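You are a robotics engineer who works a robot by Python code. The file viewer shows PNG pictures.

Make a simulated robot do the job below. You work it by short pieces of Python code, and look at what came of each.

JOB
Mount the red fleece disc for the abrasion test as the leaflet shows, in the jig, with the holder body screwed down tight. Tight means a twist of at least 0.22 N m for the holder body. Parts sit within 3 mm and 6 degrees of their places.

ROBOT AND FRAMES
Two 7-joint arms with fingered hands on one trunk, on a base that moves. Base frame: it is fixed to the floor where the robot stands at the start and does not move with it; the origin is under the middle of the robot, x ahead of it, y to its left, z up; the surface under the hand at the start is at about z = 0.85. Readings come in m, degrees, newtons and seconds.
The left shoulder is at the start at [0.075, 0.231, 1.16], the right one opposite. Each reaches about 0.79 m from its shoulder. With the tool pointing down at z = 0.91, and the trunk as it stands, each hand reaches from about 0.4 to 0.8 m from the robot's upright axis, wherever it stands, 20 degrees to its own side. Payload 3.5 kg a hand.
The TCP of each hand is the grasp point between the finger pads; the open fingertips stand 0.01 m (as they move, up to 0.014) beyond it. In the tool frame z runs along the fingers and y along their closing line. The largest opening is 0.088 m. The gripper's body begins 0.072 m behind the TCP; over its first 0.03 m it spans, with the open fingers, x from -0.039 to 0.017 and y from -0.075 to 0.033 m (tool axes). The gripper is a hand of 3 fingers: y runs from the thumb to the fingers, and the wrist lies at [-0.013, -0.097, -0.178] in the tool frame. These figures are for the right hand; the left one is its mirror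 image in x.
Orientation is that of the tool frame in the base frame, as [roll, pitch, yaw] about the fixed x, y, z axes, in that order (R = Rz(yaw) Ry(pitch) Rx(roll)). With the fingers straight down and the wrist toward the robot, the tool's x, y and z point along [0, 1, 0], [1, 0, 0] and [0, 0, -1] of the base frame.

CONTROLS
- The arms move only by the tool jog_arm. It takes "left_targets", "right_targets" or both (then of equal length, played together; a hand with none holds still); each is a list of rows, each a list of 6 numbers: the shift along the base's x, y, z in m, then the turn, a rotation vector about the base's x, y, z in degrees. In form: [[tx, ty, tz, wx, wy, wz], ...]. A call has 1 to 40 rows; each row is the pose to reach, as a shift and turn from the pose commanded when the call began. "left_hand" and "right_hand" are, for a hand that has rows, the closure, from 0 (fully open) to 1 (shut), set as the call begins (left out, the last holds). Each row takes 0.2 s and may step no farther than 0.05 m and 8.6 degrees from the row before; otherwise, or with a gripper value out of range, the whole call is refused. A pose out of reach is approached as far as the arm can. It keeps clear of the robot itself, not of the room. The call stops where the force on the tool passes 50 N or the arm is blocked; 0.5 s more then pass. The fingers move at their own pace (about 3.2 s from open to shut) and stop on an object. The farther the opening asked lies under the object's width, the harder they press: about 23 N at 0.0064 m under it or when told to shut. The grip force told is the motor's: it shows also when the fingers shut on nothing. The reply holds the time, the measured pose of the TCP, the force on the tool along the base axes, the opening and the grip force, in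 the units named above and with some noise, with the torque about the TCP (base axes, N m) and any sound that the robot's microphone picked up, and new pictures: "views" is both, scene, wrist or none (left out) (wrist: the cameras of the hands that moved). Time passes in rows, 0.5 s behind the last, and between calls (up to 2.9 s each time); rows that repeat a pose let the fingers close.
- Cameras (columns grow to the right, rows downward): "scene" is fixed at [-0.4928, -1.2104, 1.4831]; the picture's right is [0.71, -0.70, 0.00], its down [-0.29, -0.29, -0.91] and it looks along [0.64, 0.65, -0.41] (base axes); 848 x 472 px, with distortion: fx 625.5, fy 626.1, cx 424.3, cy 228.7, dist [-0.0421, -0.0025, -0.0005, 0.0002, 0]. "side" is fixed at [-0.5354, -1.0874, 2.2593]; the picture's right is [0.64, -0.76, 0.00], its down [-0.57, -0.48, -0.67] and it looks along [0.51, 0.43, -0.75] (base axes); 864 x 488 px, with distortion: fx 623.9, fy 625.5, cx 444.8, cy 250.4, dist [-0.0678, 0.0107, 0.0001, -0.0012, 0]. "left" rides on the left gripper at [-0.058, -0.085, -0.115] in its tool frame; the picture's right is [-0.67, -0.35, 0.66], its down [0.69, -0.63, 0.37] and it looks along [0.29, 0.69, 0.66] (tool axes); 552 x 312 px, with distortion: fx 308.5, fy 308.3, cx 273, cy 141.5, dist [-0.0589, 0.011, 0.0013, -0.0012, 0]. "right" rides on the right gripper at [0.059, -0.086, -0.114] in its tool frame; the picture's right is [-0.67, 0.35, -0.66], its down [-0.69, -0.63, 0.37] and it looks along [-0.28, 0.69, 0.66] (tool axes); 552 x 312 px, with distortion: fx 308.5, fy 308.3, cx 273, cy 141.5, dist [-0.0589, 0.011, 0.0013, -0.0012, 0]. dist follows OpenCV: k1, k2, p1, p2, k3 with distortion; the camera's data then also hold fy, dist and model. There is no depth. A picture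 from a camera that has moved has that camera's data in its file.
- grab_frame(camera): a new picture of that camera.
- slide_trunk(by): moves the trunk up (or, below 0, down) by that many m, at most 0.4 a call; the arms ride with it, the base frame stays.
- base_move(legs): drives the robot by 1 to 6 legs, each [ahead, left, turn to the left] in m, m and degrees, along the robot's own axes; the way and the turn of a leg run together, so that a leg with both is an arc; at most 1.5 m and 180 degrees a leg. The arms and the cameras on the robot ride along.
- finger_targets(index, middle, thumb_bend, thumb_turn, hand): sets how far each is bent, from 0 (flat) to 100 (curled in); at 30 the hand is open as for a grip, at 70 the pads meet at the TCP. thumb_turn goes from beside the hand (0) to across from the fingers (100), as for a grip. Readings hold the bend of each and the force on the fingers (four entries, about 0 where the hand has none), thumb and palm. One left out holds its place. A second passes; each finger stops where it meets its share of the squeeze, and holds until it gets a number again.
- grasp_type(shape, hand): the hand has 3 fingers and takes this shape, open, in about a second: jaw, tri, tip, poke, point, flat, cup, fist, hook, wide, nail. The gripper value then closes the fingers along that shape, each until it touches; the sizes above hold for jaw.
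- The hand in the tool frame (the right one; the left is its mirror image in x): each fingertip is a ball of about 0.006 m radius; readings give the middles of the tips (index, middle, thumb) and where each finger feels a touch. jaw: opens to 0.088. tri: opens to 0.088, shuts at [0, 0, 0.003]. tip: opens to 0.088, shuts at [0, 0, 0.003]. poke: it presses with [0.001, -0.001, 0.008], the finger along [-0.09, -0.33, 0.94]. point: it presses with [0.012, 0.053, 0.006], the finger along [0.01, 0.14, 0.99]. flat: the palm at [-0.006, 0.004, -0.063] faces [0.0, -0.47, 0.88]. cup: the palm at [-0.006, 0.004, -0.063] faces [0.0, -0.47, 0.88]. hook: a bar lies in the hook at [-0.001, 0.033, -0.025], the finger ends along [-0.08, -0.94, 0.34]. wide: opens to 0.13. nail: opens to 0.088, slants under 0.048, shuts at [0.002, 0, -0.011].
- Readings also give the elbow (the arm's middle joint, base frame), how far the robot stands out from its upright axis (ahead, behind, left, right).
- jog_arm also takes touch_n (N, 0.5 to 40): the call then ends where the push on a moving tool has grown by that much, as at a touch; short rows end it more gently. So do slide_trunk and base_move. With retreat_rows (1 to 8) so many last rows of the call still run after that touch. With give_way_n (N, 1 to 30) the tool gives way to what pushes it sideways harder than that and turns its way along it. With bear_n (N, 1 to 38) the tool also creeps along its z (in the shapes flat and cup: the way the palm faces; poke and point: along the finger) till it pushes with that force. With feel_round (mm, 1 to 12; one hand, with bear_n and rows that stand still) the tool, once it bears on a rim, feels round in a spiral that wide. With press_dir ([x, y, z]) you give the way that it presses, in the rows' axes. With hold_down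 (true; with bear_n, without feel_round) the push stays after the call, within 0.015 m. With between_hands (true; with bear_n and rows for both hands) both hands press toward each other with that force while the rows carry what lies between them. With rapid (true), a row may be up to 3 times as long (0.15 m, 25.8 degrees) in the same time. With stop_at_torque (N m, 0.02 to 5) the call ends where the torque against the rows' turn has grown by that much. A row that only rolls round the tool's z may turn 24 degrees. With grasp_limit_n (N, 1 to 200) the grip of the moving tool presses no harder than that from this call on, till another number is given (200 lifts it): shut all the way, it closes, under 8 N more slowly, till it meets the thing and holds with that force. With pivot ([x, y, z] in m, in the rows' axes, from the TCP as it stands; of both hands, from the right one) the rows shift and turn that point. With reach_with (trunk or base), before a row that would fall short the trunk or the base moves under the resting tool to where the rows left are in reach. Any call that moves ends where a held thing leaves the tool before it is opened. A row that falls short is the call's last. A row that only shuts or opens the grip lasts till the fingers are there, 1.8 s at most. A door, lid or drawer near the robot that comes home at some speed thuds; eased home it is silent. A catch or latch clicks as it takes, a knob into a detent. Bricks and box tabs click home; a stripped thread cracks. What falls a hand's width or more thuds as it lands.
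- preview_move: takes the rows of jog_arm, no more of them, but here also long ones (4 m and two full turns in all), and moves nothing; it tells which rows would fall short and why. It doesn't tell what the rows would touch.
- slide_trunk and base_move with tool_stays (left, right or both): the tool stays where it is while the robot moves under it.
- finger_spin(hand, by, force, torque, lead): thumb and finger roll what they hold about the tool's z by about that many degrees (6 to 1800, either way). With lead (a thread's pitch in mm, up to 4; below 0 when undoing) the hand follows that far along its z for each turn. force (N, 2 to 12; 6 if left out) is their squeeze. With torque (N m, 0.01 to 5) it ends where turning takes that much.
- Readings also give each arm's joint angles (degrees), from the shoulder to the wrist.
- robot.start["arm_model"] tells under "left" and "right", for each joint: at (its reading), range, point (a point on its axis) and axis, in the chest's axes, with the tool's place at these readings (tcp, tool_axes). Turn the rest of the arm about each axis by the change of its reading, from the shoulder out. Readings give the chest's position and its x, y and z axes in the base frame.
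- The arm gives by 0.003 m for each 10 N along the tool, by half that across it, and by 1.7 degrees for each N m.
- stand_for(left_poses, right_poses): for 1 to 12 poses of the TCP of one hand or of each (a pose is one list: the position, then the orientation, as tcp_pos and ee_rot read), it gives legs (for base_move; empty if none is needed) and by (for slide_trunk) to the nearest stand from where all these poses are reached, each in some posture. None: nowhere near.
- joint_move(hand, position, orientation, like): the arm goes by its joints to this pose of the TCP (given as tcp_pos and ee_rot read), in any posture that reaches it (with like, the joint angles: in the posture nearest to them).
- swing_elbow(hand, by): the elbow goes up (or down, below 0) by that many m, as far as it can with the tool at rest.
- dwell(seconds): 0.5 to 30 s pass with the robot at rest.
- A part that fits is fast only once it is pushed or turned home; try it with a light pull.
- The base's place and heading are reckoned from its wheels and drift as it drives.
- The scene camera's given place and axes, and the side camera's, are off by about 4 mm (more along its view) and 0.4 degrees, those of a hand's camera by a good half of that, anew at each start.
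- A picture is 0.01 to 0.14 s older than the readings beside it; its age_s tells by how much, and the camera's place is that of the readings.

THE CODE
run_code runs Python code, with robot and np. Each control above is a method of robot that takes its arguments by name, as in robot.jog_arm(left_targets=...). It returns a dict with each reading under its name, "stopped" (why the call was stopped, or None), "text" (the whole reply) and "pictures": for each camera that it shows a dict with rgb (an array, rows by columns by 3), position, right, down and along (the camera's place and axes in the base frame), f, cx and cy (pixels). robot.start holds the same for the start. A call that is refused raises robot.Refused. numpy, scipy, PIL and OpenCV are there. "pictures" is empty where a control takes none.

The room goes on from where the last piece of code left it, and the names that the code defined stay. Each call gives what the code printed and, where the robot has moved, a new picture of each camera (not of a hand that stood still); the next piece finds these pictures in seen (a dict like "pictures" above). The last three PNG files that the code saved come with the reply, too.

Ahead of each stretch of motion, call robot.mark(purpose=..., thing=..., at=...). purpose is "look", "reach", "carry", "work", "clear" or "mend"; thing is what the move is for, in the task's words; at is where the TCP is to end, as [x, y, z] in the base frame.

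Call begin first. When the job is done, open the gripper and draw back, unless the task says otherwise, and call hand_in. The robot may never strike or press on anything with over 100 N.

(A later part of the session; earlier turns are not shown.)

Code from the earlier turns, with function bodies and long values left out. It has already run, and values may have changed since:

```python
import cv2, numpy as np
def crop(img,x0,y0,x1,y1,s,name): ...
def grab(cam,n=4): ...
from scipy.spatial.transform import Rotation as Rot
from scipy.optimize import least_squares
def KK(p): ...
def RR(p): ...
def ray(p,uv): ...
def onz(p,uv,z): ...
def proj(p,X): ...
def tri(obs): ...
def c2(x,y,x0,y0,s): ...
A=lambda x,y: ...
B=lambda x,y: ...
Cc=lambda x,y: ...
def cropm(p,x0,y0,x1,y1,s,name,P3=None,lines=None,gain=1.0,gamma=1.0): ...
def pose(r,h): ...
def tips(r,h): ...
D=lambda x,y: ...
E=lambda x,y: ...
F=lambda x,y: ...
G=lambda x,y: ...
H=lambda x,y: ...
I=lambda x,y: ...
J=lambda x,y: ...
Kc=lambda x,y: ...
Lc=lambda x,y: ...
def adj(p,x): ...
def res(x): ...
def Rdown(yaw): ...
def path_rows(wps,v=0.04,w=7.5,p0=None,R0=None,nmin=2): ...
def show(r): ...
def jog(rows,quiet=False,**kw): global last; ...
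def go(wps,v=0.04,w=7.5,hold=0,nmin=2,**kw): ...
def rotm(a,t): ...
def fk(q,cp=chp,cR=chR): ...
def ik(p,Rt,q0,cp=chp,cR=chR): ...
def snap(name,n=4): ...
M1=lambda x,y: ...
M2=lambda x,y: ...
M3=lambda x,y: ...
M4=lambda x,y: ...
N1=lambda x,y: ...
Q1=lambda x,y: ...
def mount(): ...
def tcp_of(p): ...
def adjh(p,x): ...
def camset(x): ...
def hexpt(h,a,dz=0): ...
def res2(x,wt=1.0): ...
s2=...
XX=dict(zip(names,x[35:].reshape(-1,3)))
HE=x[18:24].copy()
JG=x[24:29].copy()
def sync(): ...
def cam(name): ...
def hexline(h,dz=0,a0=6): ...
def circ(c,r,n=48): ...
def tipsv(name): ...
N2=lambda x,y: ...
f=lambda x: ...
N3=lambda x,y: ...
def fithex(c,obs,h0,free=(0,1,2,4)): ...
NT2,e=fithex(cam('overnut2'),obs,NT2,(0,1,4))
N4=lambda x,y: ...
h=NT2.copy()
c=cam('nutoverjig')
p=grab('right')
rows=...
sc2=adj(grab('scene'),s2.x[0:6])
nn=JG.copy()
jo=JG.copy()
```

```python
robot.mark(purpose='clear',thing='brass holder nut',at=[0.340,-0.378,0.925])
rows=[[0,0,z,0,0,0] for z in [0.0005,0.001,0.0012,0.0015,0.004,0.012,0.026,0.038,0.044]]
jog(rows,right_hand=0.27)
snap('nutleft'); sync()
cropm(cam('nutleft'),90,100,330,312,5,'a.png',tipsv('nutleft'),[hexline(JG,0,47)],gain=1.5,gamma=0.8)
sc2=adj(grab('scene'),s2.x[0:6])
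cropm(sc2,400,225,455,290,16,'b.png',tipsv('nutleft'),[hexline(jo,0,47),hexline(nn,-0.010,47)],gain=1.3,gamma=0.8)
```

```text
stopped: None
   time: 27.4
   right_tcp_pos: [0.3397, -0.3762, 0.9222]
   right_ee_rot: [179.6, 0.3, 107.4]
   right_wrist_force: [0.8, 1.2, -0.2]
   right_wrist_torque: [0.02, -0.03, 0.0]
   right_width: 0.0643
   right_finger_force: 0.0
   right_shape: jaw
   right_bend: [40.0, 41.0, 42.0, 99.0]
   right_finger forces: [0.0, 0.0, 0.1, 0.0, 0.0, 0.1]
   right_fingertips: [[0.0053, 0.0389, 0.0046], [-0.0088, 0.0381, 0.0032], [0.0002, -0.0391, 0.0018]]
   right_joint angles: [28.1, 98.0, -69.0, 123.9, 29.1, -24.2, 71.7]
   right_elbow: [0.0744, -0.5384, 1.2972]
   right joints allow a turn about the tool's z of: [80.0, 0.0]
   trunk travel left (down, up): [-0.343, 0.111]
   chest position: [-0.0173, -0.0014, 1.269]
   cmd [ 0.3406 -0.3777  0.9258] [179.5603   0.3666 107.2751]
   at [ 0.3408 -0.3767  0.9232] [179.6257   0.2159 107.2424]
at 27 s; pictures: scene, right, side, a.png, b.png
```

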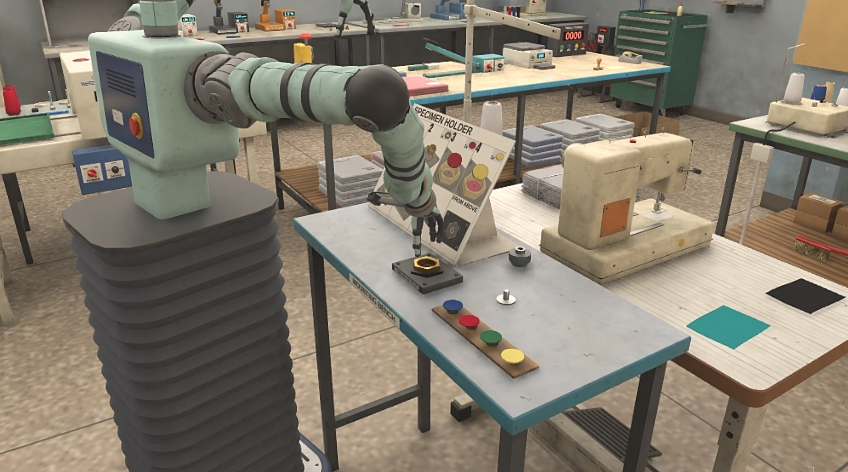

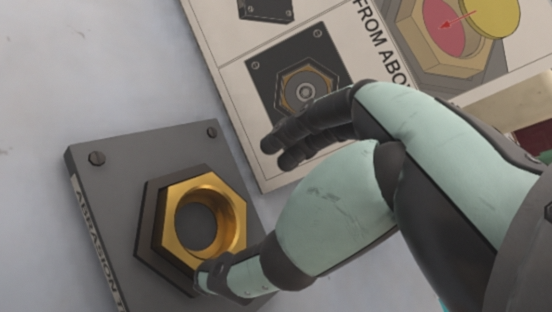

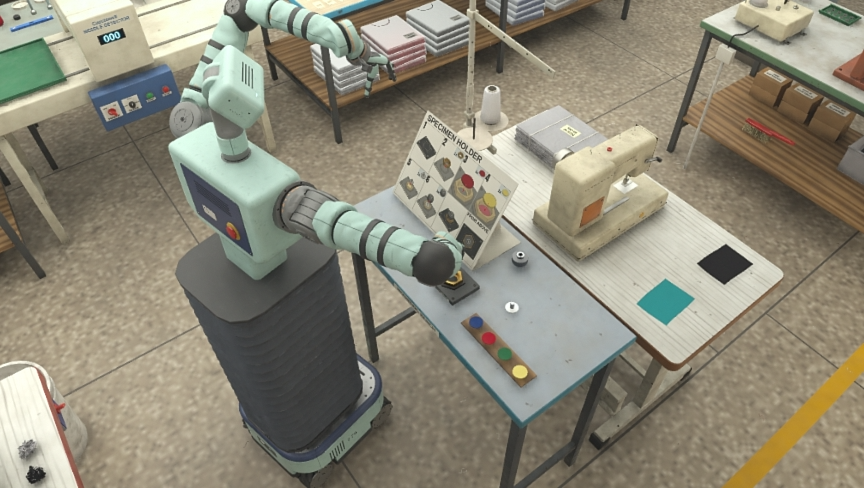

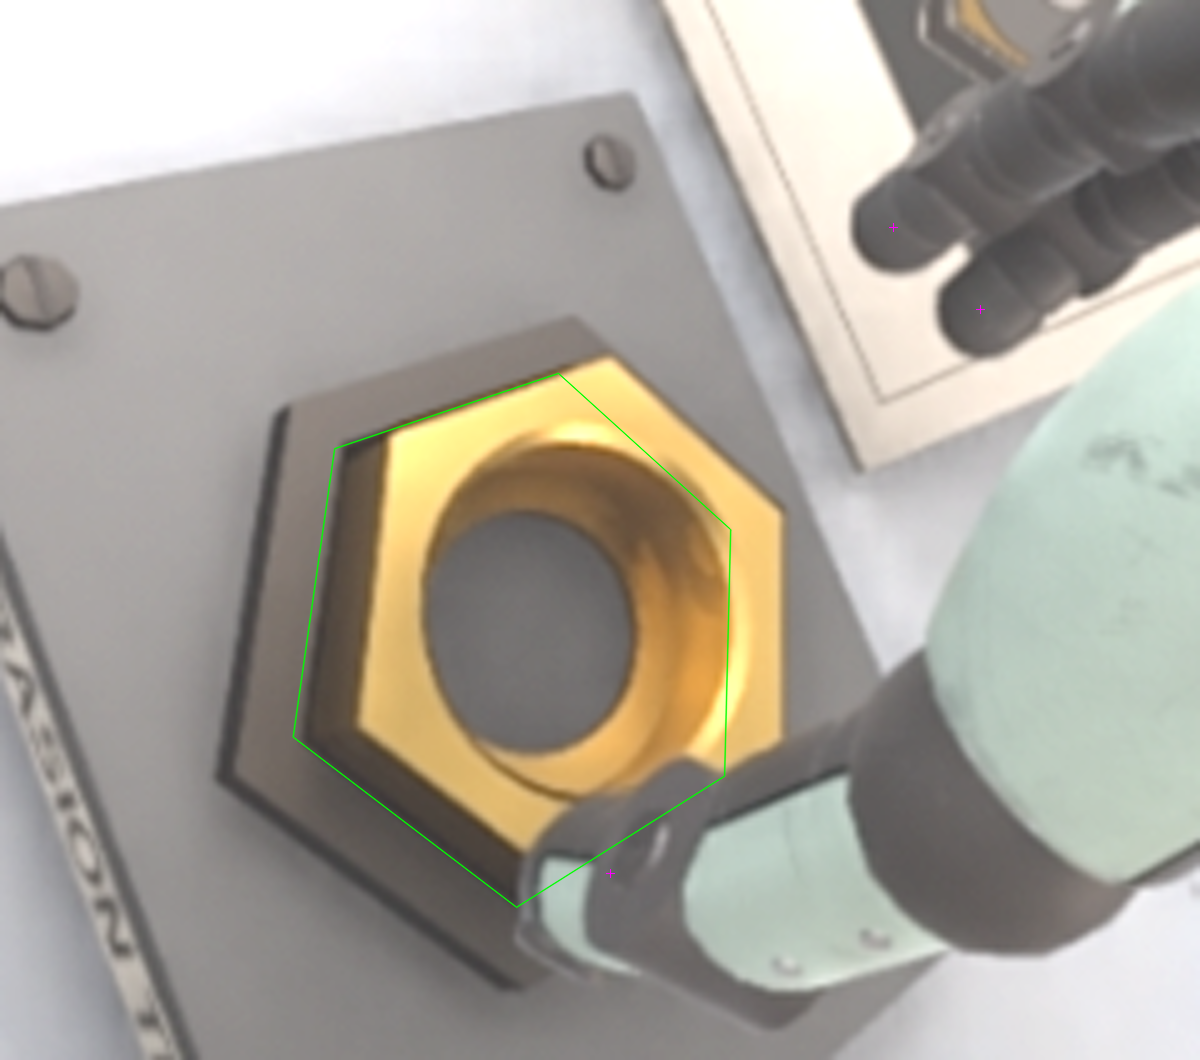

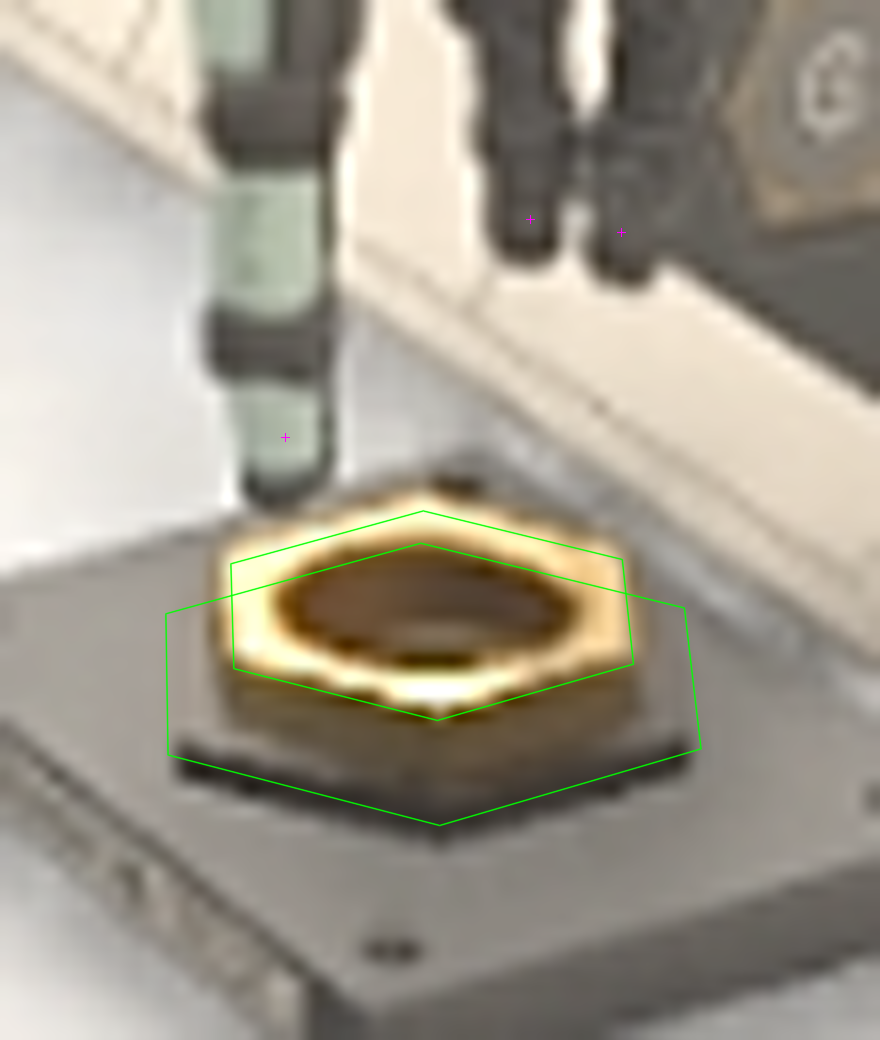

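```python
N5=lambda x,y:c2(x,y,90,100,5)
c=cam('nutleft')
nobs=[(N5(612,357),47,0),(N5(783,514),-13,0),(N5(390,435),107,0),(N5(357,724),167,0)]
h=JG.copy(); h[2]=0.88; h[3]=0.0302
NJ,e=fithex(c,nobs,h); print('nut',NJ,e)
print('jig',fithex(c,[(N5(575,315),47,0),(N5(291,403),107,0),(N5(234,776),167,0),(N5(522,993),227,0)],jo))
def f(x):
    Rm=Rot.from_rotvec(x[3:6],degrees=True)
    return np.concatenate([proj(c,x[:3]+Rm.apply(hexpt([0,0,0,0.0302,0],a)))[0]-uv for uv,a,_ in nobs])
s=least_squares(f,np.r_[NJ[:3],0,0,0],x_scale='jac'); print('tilt fit',s.x,s.fun)
def circfit(P):
    A_=np.c_[2*P[:,:2],np.ones(len(P))]; s=np.linalg.lstsq(A_,(P[:,:2]**2).sum(1),rcond=None)[0]
    r=np.sqrt(s[2]+s[0]**2+s[1]**2); return np.array([s[0],s[1],P[0,2]]),r,np.std(np.linalg.norm(P[:,:2]-s[:2],axis=1))
print('chamfer',circfit(onz(c,[N5(585,421),N5(422,590),N5(570,799),N5(749,650),N5(470,742),N5(470,466)],NJ[2])))
print('lip',circfit(onz(c,[N5(525,510),N5(636,630),N5(530,754),N5(600,548),N5(605,720),N5(460,533)],NJ[2]-0.014)))
cropm(c,150,160,260,280,9,'a.png',None,[circ(NJ[:3],0.0215),circ(NJ[:3]-[0,0,0.002],0.020),circ(NJ[:3]-[0,0,0.0135],0.020),circ(NJ[:3]-[0,0,0.0135],0.015)],gain=1.3,gamma=0.8)
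for y in (107,90,77):
    wps=[([0.30,-0.48,0.93],(107+y)/2),([0.246,-0.581,0.905],y),([0.246,-0.581,0.872],y)]
    print(y,robot.preview_move(right_targets=path_rows(wps).tolist())['text'])
    wps=[([0.28,-0.54,0.93],(107+y)/2),([0.216,-0.704,0.905],y),([0.216,-0.704,0.872],y)]
    print(y,robot.preview_move(right_targets=path_rows(wps).tolist())['text'])
```

```text
nut [ 0.3382 -0.3779  0.8844  0.0302  0.3321] 0.19509547860337467
jig (array([ 0.341 , -0.3788,  0.8693,  0.0404, -0.1813]), np.float64(0.23538598512906092))
tilt fit [ 0.3387 -0.378   0.8837 -0.2046 -0.6022  0.337 ] [-0.2446  0.1268  0.1017 -0.1108  0.2833 -0.102  -0.1409  0.0781]
chamfer (array([ 0.3386, -0.3777,  0.8844]), np.float64(0.021234011334399422), np.float64(0.000122070792630058))
lip (array([ 0.3379, -0.3776,  0.8704]), np.float64(0.014266925678628058), np.float64(0.00011445295842051245))
107 every row is in reach
right fingertips at the last pose, as now bent (base frame): [[0.281, -0.566, 0.868], [0.284, -0.579, 0.869], [0.208, -0.593, 0.87]]
107 every row is in reach
right fingertips at the last pose, as now bent (base frame): [[0.251, -0.689, 0.868], [0.254, -0.702, 0.869], [0.178, -0.716, 0.87]]
90 every row is in reach
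right fingertips at the last pose, as now bent (base frame): [[0.284, -0.577, 0.868], [0.283, -0.591, 0.869], [0.206, -0.582, 0.87]]
90 every row is in reach
right fingertips at the last pose, as now bent (base frame): [[0.254, -0.7, 0.868], [0.253, -0.714, 0.869], [0.176, -0.705, 0.87]]
77 every row is in reach
right fingertips at the last pose, as now bent (base frame): [[0.284, -0.586, 0.868], [0.28, -0.599, 0.869], [0.207, -0.573, 0.87]]
77 every row is in reach
right fingertips at the last pose, as now bent (base frame): [[0.254, -0.709, 0.868], [0.25, -0.722, 0.869], [0.177, -0.696, 0.87]]
at 27 s; pictures: scene, side, a.png
```

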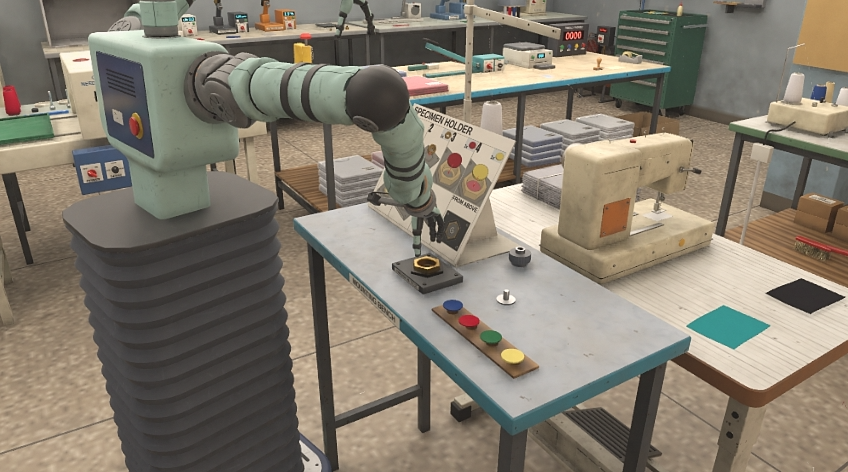

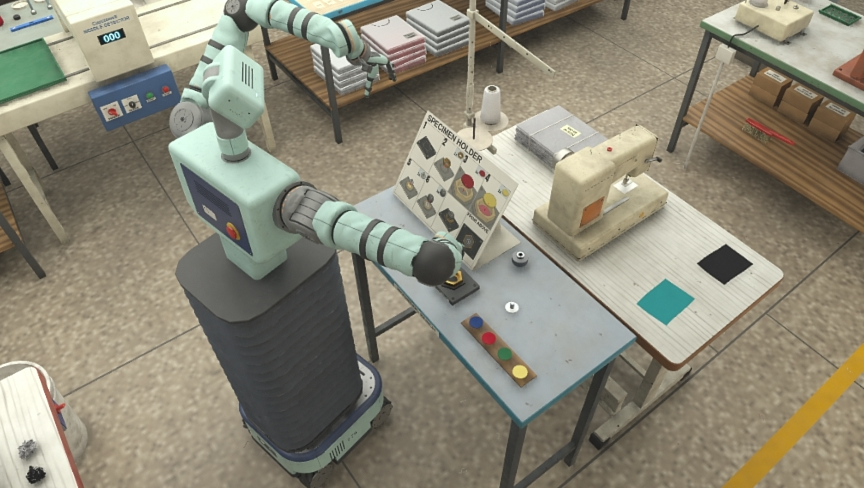

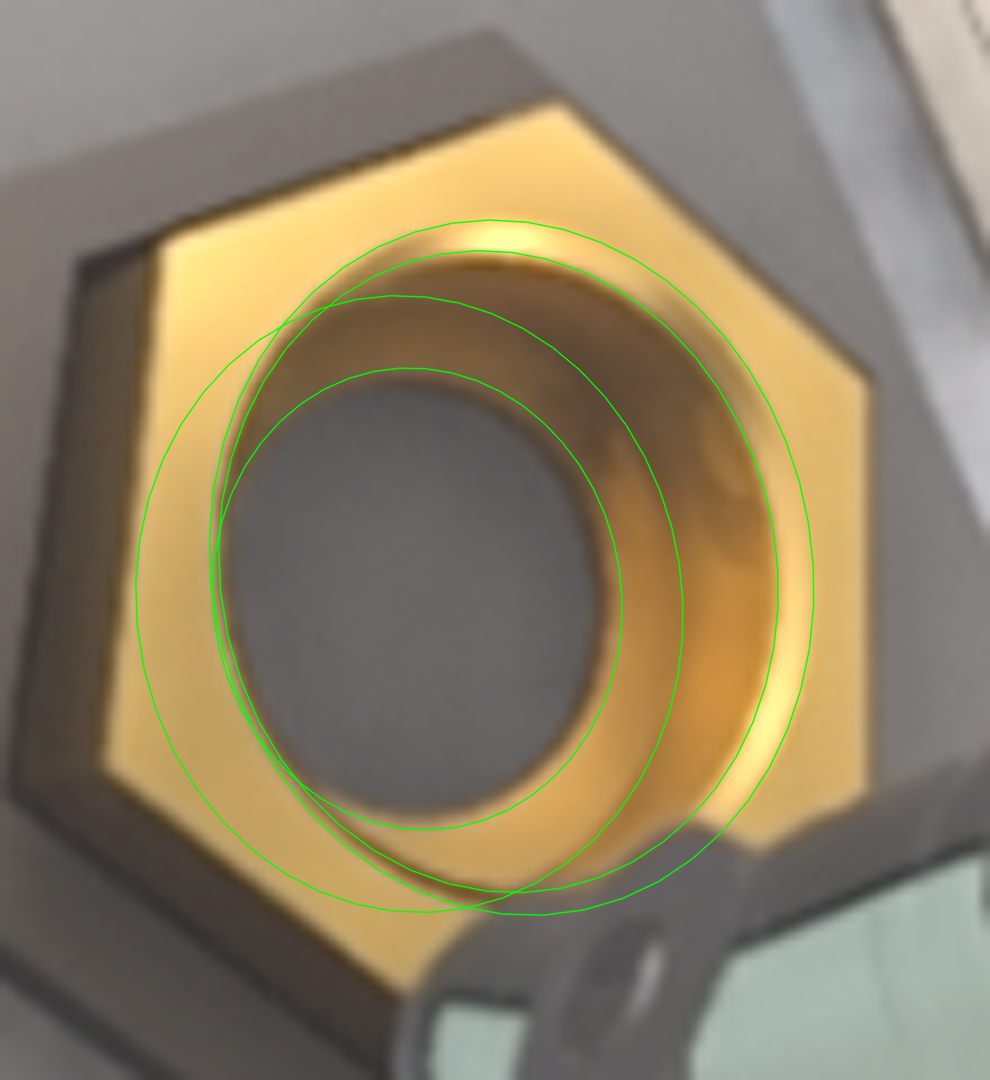

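```python
from scipy.ndimage import map_coordinates
def edge_circle(c,cen,r,chan,angs,w=0.004,sign=-1):
    """edge points (pixels) near a horizontal circle; sign -1: chan falls outward"""
    out=[];st_=[]
    t=np.linspace(-w,w,81)
    for a in np.radians(angs):
        P3=np.array(cen)+np.outer(r+t,[np.cos(a),np.sin(a),0]); uv=proj(c,P3)
        v=map_coordinates(chan,[uv[:,1],uv[:,0]],order=3,mode='nearest'); g=np.gradient(v)*sign if sign else np.abs(np.gradient(v))
        g=np.convolve(g,np.ones(5)/5,'same'); i=np.argmax(g); out.append(uv[i]); st_.append(g[i])
    return np.array(out),np.array(st_)
def fit_known_r(c,uv,r,z0):
    def f(x): return (np.linalg.norm(onz(c,uv,x[2])[:,:2]-x[:2],axis=1)-r)*1000
    s=least_squares(f,np.r_[circfit(onz(c,uv,z0))[0][:2],z0],loss='soft_l1',f_scale=0.15,x_scale=0.001); return s.x,np.median(np.abs(s.fun))
sync()
robot.mark(purpose='reach',thing='red fleece disc',at=[0.246,-0.581,0.875])
go([([0.295,-0.48,0.93],92),([0.2455,-0.579,0.905],77)],right_hand=0.32)
snap('overred'); sync()
c=cam('overred')
cropm(c,90,100,330,312,5,'a.png',tipsv('overred'),[circ([0.2455,-0.581,0.872],0.019)])
```

```text
at [ 0.3408 -0.3767  0.9232] [179.6257   0.2159 107.2424]
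stopped: None
   time: 29.6
   right_tcp_pos: [0.2445, -0.5799, 0.9042]
   right_ee_rot: [-179.7, -0.1, 77.2]
   right_wrist_force: [0.0, 0.5, -0.5]
   right_wrist_torque: [-0.02, 0.0, -0.02]
   right_width: 0.0597
   right_finger_force: 0.0
   right_shape: jaw
   right_bend: [42.0, 42.0, 44.0, 99.0]
   right_finger forces: [0.0, 0.0, 0.1, 0.1, 0.0, 0.0]
   right_fingertips: [[0.0053, 0.0356, 0.0044], [-0.0091, 0.0354, 0.0024], [0.0, -0.0357, 0.0023]]
   right_joint angles: [0.3, 110.3, -65.3, 106.8, -53.8, -17.7, 172.7]
   right_elbow: [0.0356, -0.533, 1.3481]
   right joints allow a turn about the tool's z of: [0.0, 0.0]
   trunk travel left (down, up): [-0.343, 0.111]
   chest position: [-0.0175, -0.0017, 1.269]
   cmd [ 0.2455 -0.579   0.905 ] [180.   0.  77.]
   at [ 0.2447 -0.5784  0.9055] [-179.7142   -0.1769   77.0605]
at 30 s; pictures: scene, right, side, a.png
```

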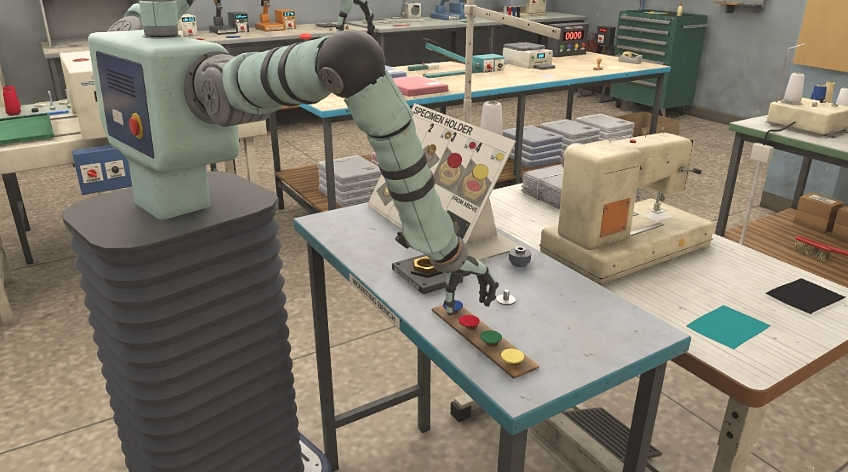

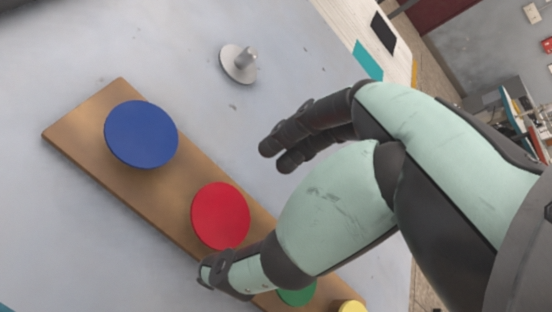

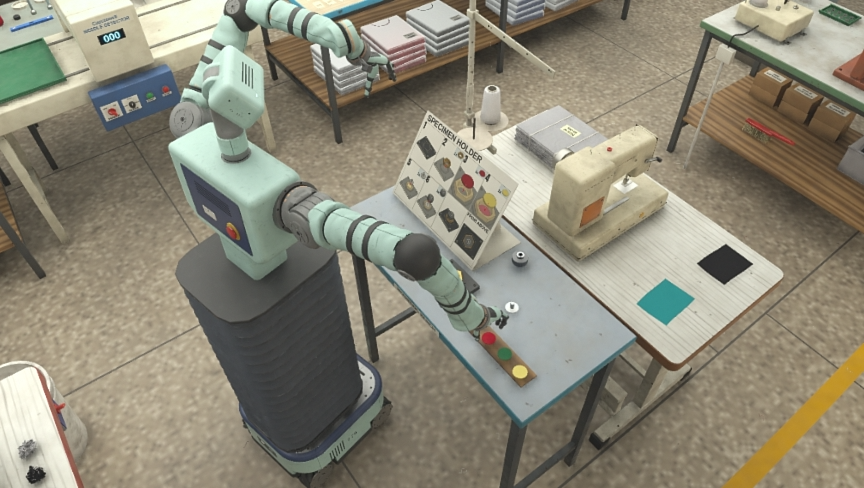

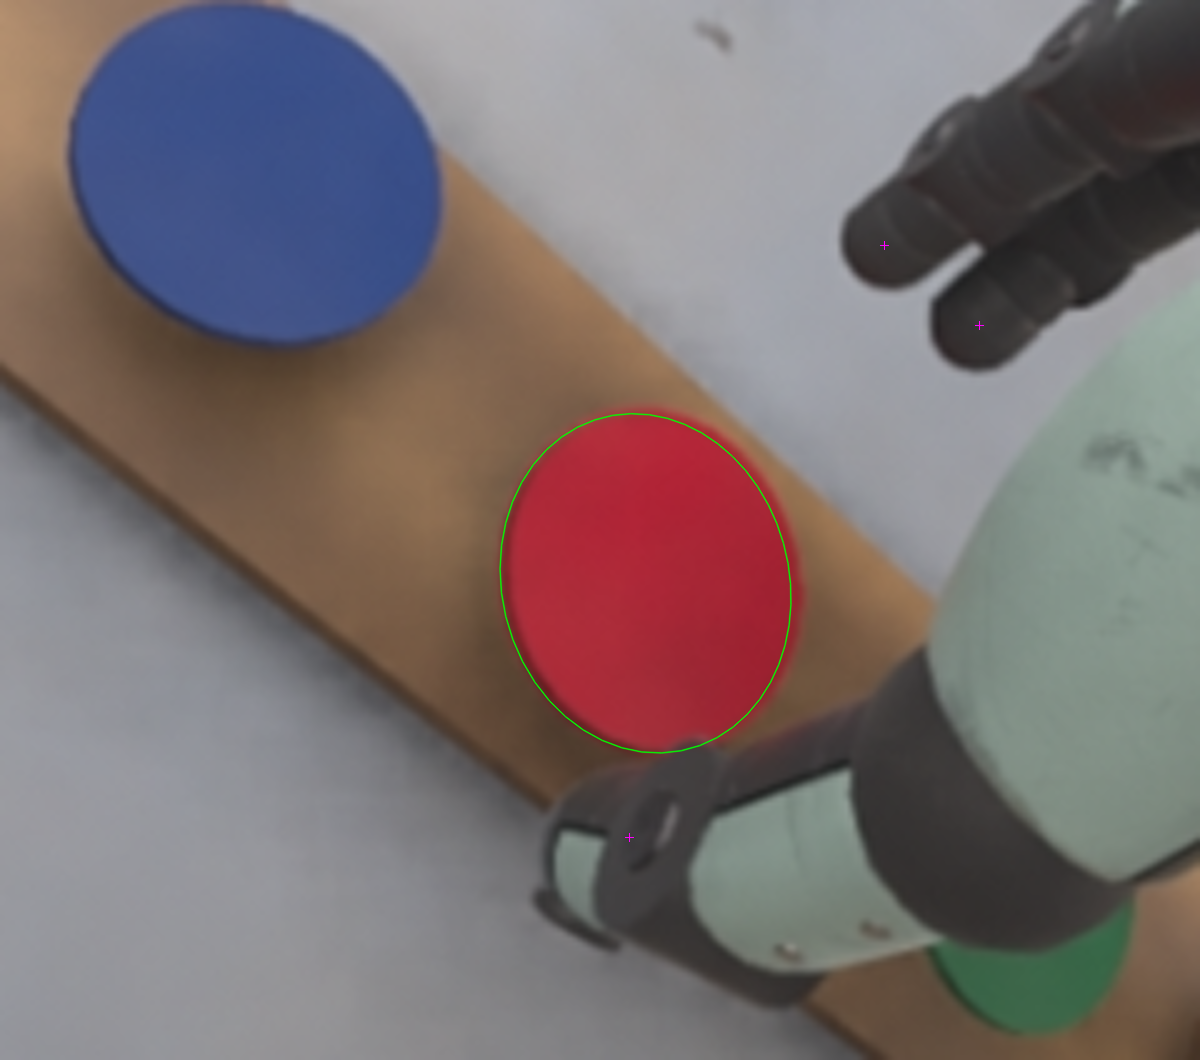

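```python
c=cam('overred'); im=c['rgb'].astype(float)
ch=(im[...,0]-im[...,1])
uv,g=edge_circle(c,[0.2458,-0.581,0.8738],0.019,ch,np.arange(0,360,10),w=0.003)
print(np.round(g,1))
RD,e=fit_known_r(c,uv,0.019,0.874); print(RD,e)
uv2,g=edge_circle(c,[0.2645,-0.523,0.8738],0.019,im[...,2]-im[...,0]*0.5,np.arange(0,360,10),w=0.004)
print(fit_known_r(c,uv2,0.019,0.874))
print(fit_known_r(c,[N5(650,407),N5(803,595),N5(513,570),N5(560,445),N5(740,447),N5(770,712),N5(555,692)],0.019,0.874))
cropm(c,180,170,265,265,11,'a.png',onz(c,uv,RD[2]),[circ(RD,0.019)])
sc2=adj(grab('scene'),s2.x[0:6])
cropm(sc2,435,275,510,345,14,'b.png',tipsv('overred'),[circ(RD,0.019)])
for y in (77,70):
    print(robot.preview_move(right_targets=path_rows([([RD[0],RD[1]+0.002,0.876],y)],v=0.01).tolist())['text'])
```

```text
[3.5 3.7 3.7 3.7 3.9 4.2 4.2 4.  4.2 4.2 4.  3.5 3.5 3.6 3.4 3.6 3.8 4.2 4.3 4.  4.5 4.9 4.5 3.9 3.6 3.5 3.4 3.1 3.  2.8 2.9 3.  2.9 2.8 2.8 3.1]
[ 0.2447 -0.5802  0.8752] 0.08571445918488171
(array([ 0.265 , -0.5233,  0.8728]), np.float64(0.23025292053375884))
(array([ 0.2448, -0.5809,  0.8756]), np.float64(0.07773151725304697))
every row is in reach
right fingertips at the last pose, as now bent (base frame): [[0.281, -0.583, 0.871], [0.278, -0.597, 0.872], [0.209, -0.571, 0.873]]
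every row is in reach
right fingertips at the last pose, as now bent (base frame): [[0.28, -0.587, 0.871], [0.275, -0.6, 0.872], [0.211, -0.567, 0.873]]
at 30 s; pictures: scene, side, a.png, b.png
```

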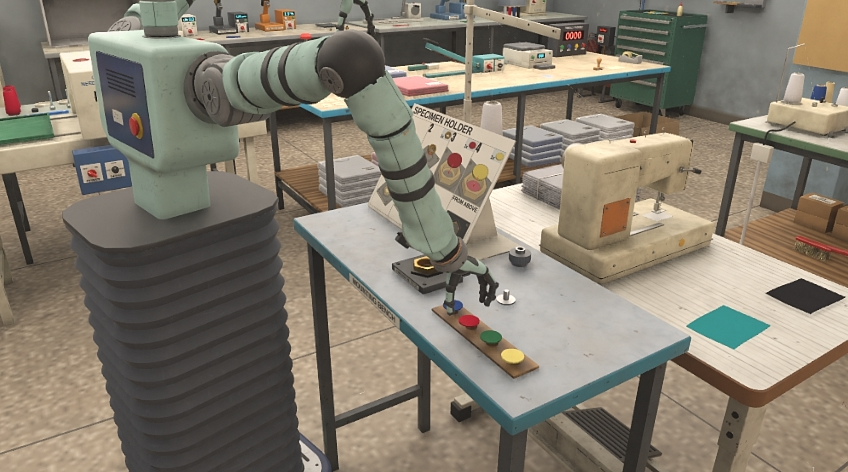

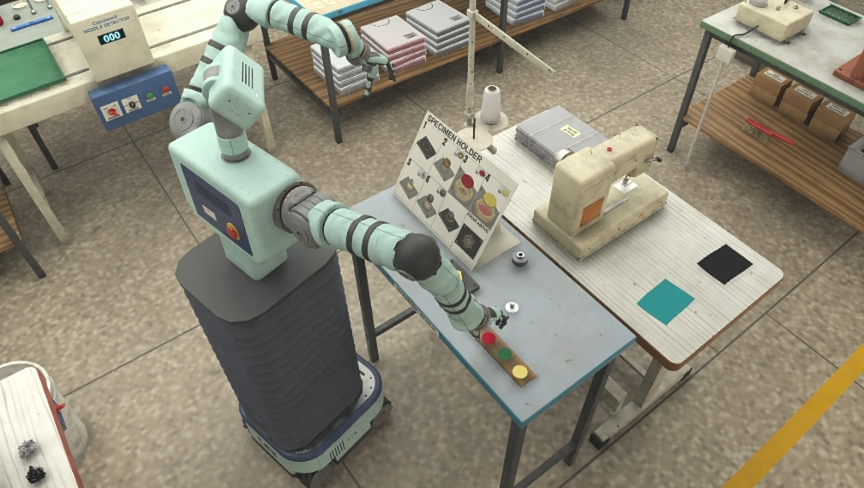

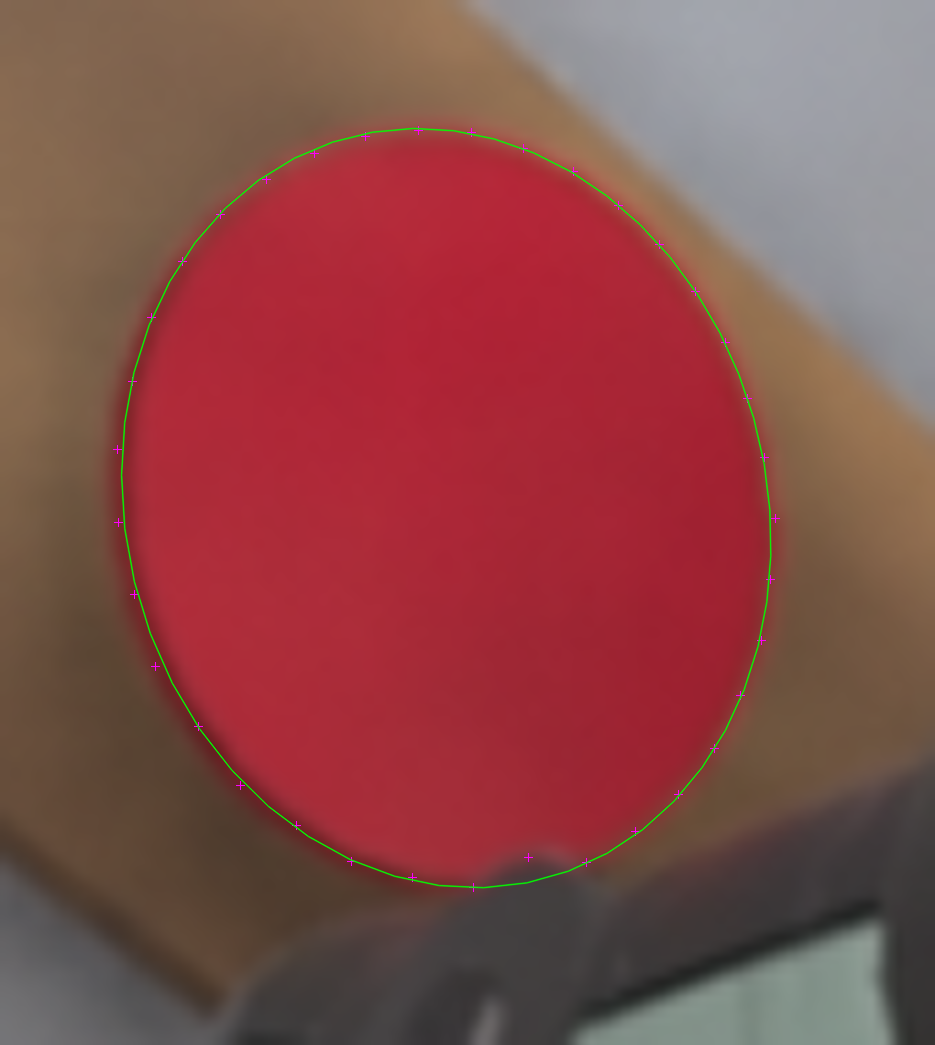

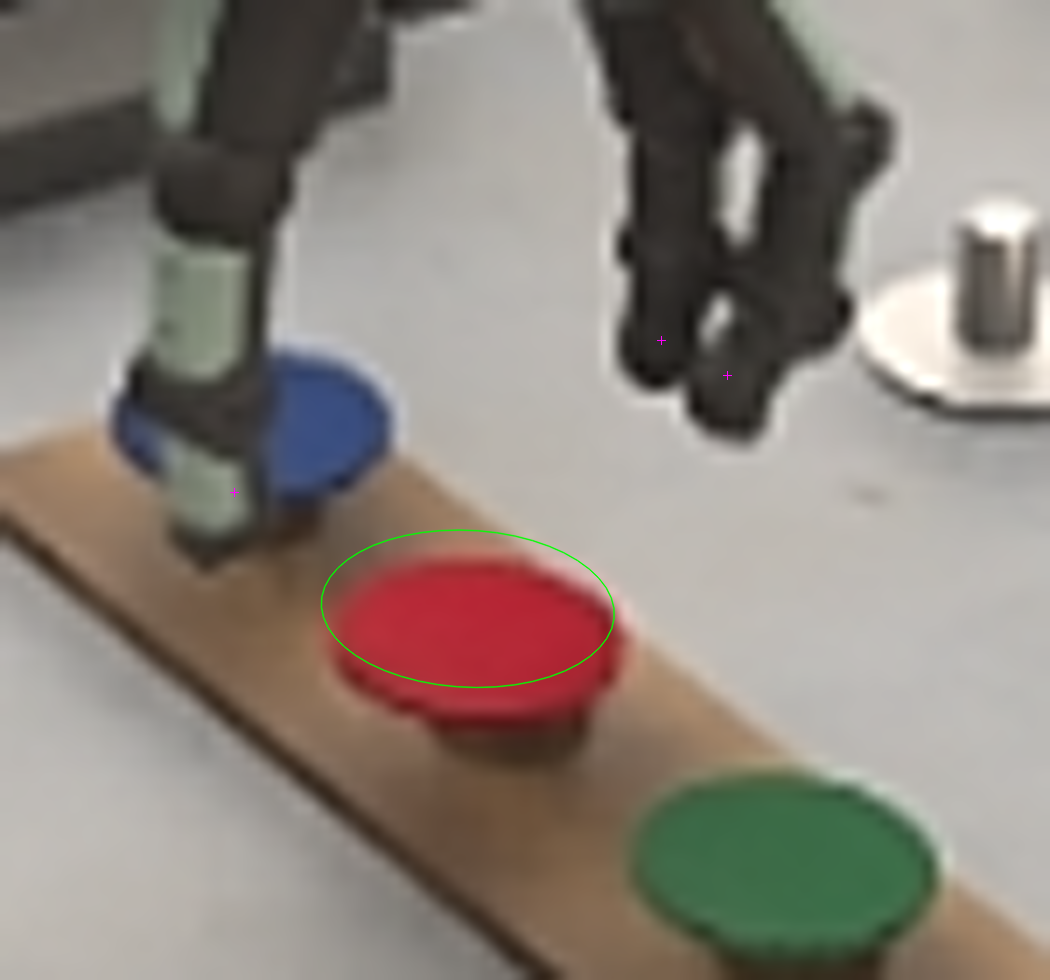

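```python
sync()
robot.mark(purpose='reach',thing='red fleece disc',at=[0.246,-0.580,0.875])
go([([0.246,-0.580,0.89],76),([0.246,-0.580,0.875],75)],v=0.01,right_hand=0.41,grasp_limit_n=3)
snap('atred'); sync()
c=cam('atred'); im=c['rgb'].astype(float)
uv,g=edge_circle(c,[0.2457,-0.5818,0.8728],0.019,im[...,0]-im[...,1],np.arange(-50,200,10),w=0.004)
RD,e=fit_known_r(c,uv,0.019,0.874); print(RD,e)
cropm(c,170,120,330,290,6,'a.png',tipsv('atred'),[circ(RD,0.019)])
sc2=adj(grab('scene'),s2.x[0:6])
cropm(sc2,435,280,510,345,14,'b.png',tipsv('atred'),[circ(RD,0.019)])
```

```text
at [ 0.2447 -0.5784  0.9055] [-179.7142   -0.1769   77.0605]
stopped: None
   time: 31.0
   right_tcp_pos: [0.2462, -0.5811, 0.8746]
   right_ee_rot: [-179.8, 0.1, 75.3]
   right_wrist_force: [-0.3, -0.6, 0.3]
   right_wrist_torque: [0.03, 0.01, -0.01]
   right_width: 0.0521
   right_finger_force: 0.0
   right_shape: jaw
   right_bend: [46.0, 46.0, 47.0, 99.0]
   right_finger forces: [0.0, 0.0, 0.0, 0.1, 0.0, 0.0]
   right_fingertips: [[0.0049, 0.0321, 0.0035], [-0.0091, 0.0316, 0.003], [0.0, -0.0333, 0.0023]]
   right_joint angles: [1.4, 104.4, -66.1, 103.0, -45.4, -18.5, 163.8]
   right_elbow: [0.0346, -0.539, 1.3168]
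   right joints allow a turn about the tool's z of: [0.0, 0.0]
   trunk travel left (down, up): [-0.343, 0.111]
   chest position: [-0.0176, -0.0019, 1.269]
   cmd [ 0.246 -0.58   0.875] [180.   0.  75.]
   at [ 0.247  -0.5818  0.8748] [-179.9523   -0.1037   75.1757]
[ 0.2446 -0.5806  0.8742] 0.11019361120907095
at 31 s; pictures: scene, right, side, a.png, b.png
```

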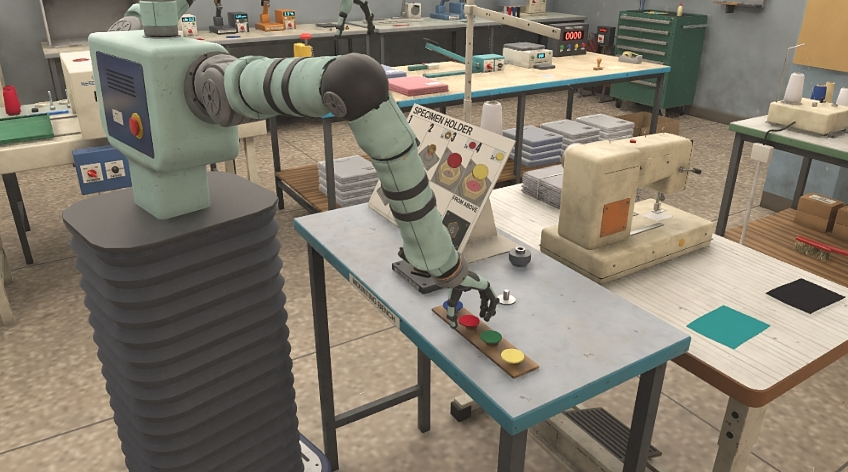

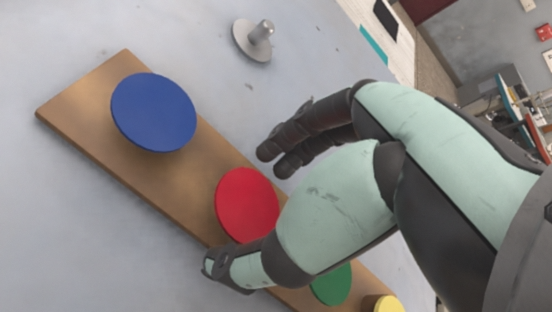

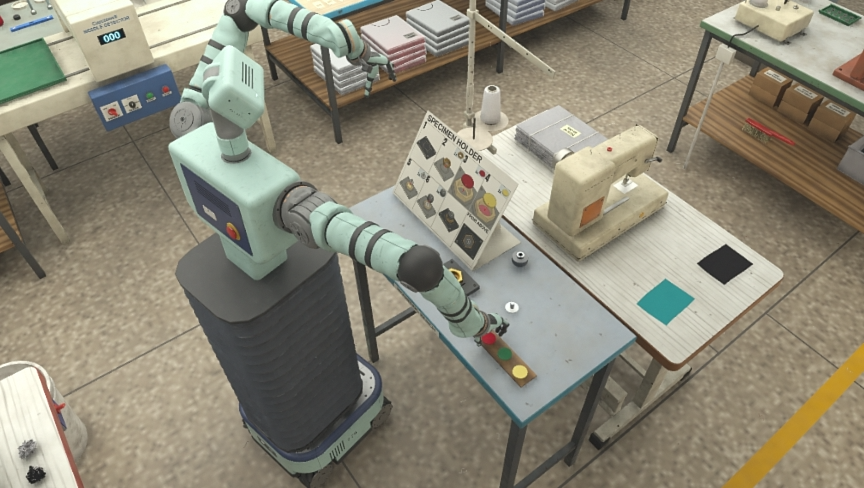

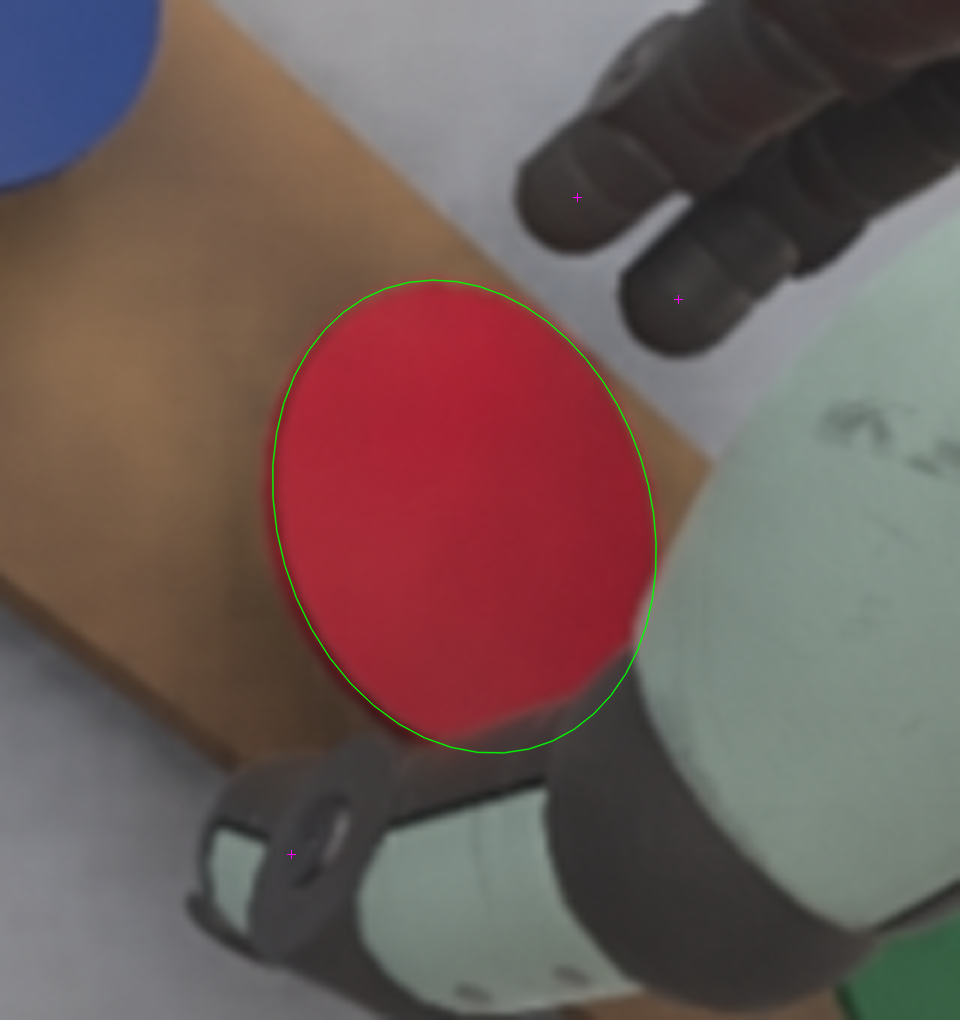

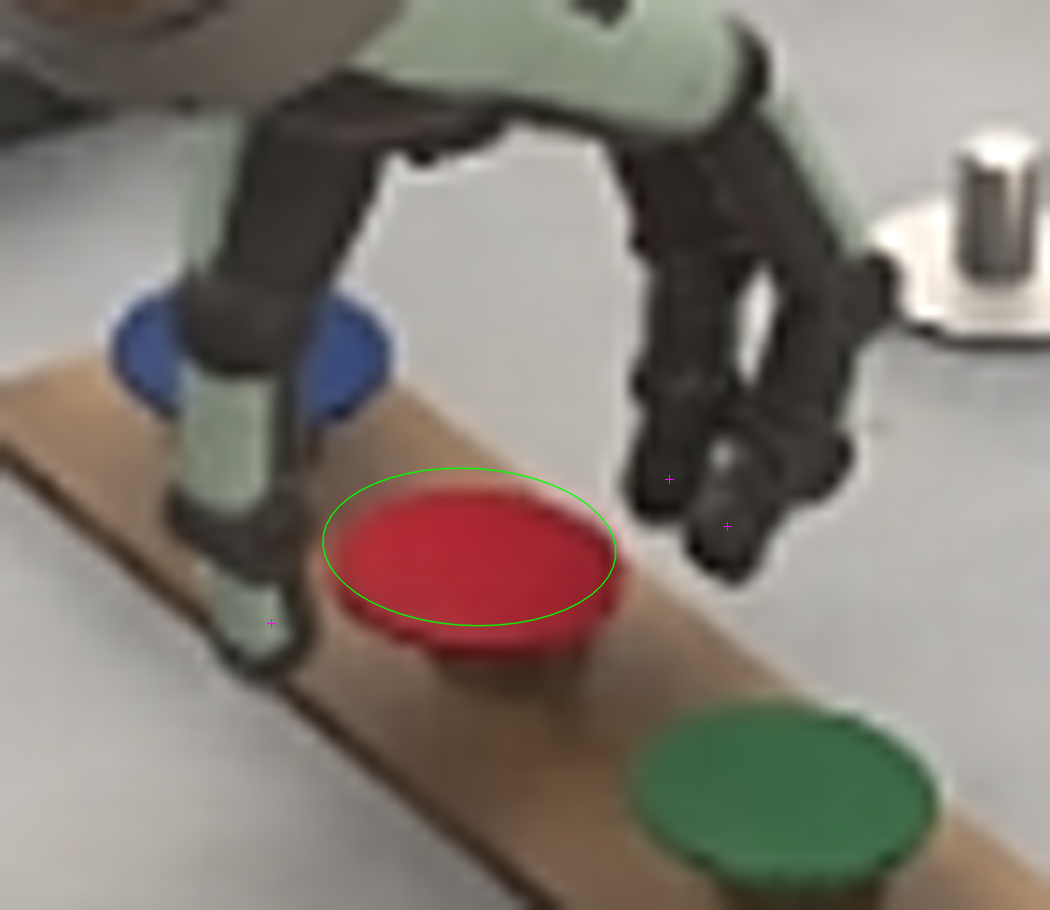

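```python
robot.mark(purpose='reach',thing='red fleece disc',at=[0.2465,-0.581,0.875])
jog([[-0.0005,0.001,0,0,0,0]]*4,right_hand=1.0,grasp_limit_n=3)
snap('gripred'); sync()
c=cam('gripred')
cropm(c,170,120,330,290,6,'a.png',tipsv('gripred'),[circ(RD,0.019)])
sc2=adj(grab('scene'),s2.x[0:6])
cropm(sc2,435,280,510,345,14,'b.png',tipsv('gripred'))
```

```text
stopped: None
   time: 32.3
   right_tcp_pos: [0.2457, -0.5807, 0.8749]
   right_ee_rot: [-179.8, 0.1, 75.3]
   right_wrist_force: [0.0, -0.3, -0.1]
   right_mean force: [-0.05, -0.02, -0.02]
   right_wrist_torque: [0.03, 0.01, -0.02]
   right_width: 0.0329
   right_finger_force: 3.2
   right_shape: jaw
   right_bend: [56.0, 57.0, 54.0, 100.0]
   right_finger forces: [1.3, 0.8, 0.0, 0.0, 2.2, 0.0]
   right_fingertips: [[0.0052, 0.0214, 0.0032], [-0.0086, 0.0215, 0.0022], [-0.0002, -0.0251, 0.0021]]
   right_touch: [[0.0042, 0.0162, 0.0037], [-0.0082, 0.0149, 0.003], [-0.0016, -0.0204, 0.0022]]
   right_joint angles: [1.3, 104.5, -66.1, 103.2, -45.4, -18.6, 163.9]
   right_elbow: [0.036, -0.5365, 1.3194]
   right joints allow a turn about the tool's z of: [0.0, 0.0]
   trunk travel left (down, up): [-0.343, 0.111]
   chest position: [-0.0175, -0.0019, 1.269]
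   cmd [ 0.2465 -0.5808  0.8748] [-179.9523   -0.1037   75.1757]
   at [ 0.2465 -0.5814  0.875 ] [-179.9669   -0.1111   75.1699]
at 32 s; pictures: scene, right, side, a.png, b.png
```

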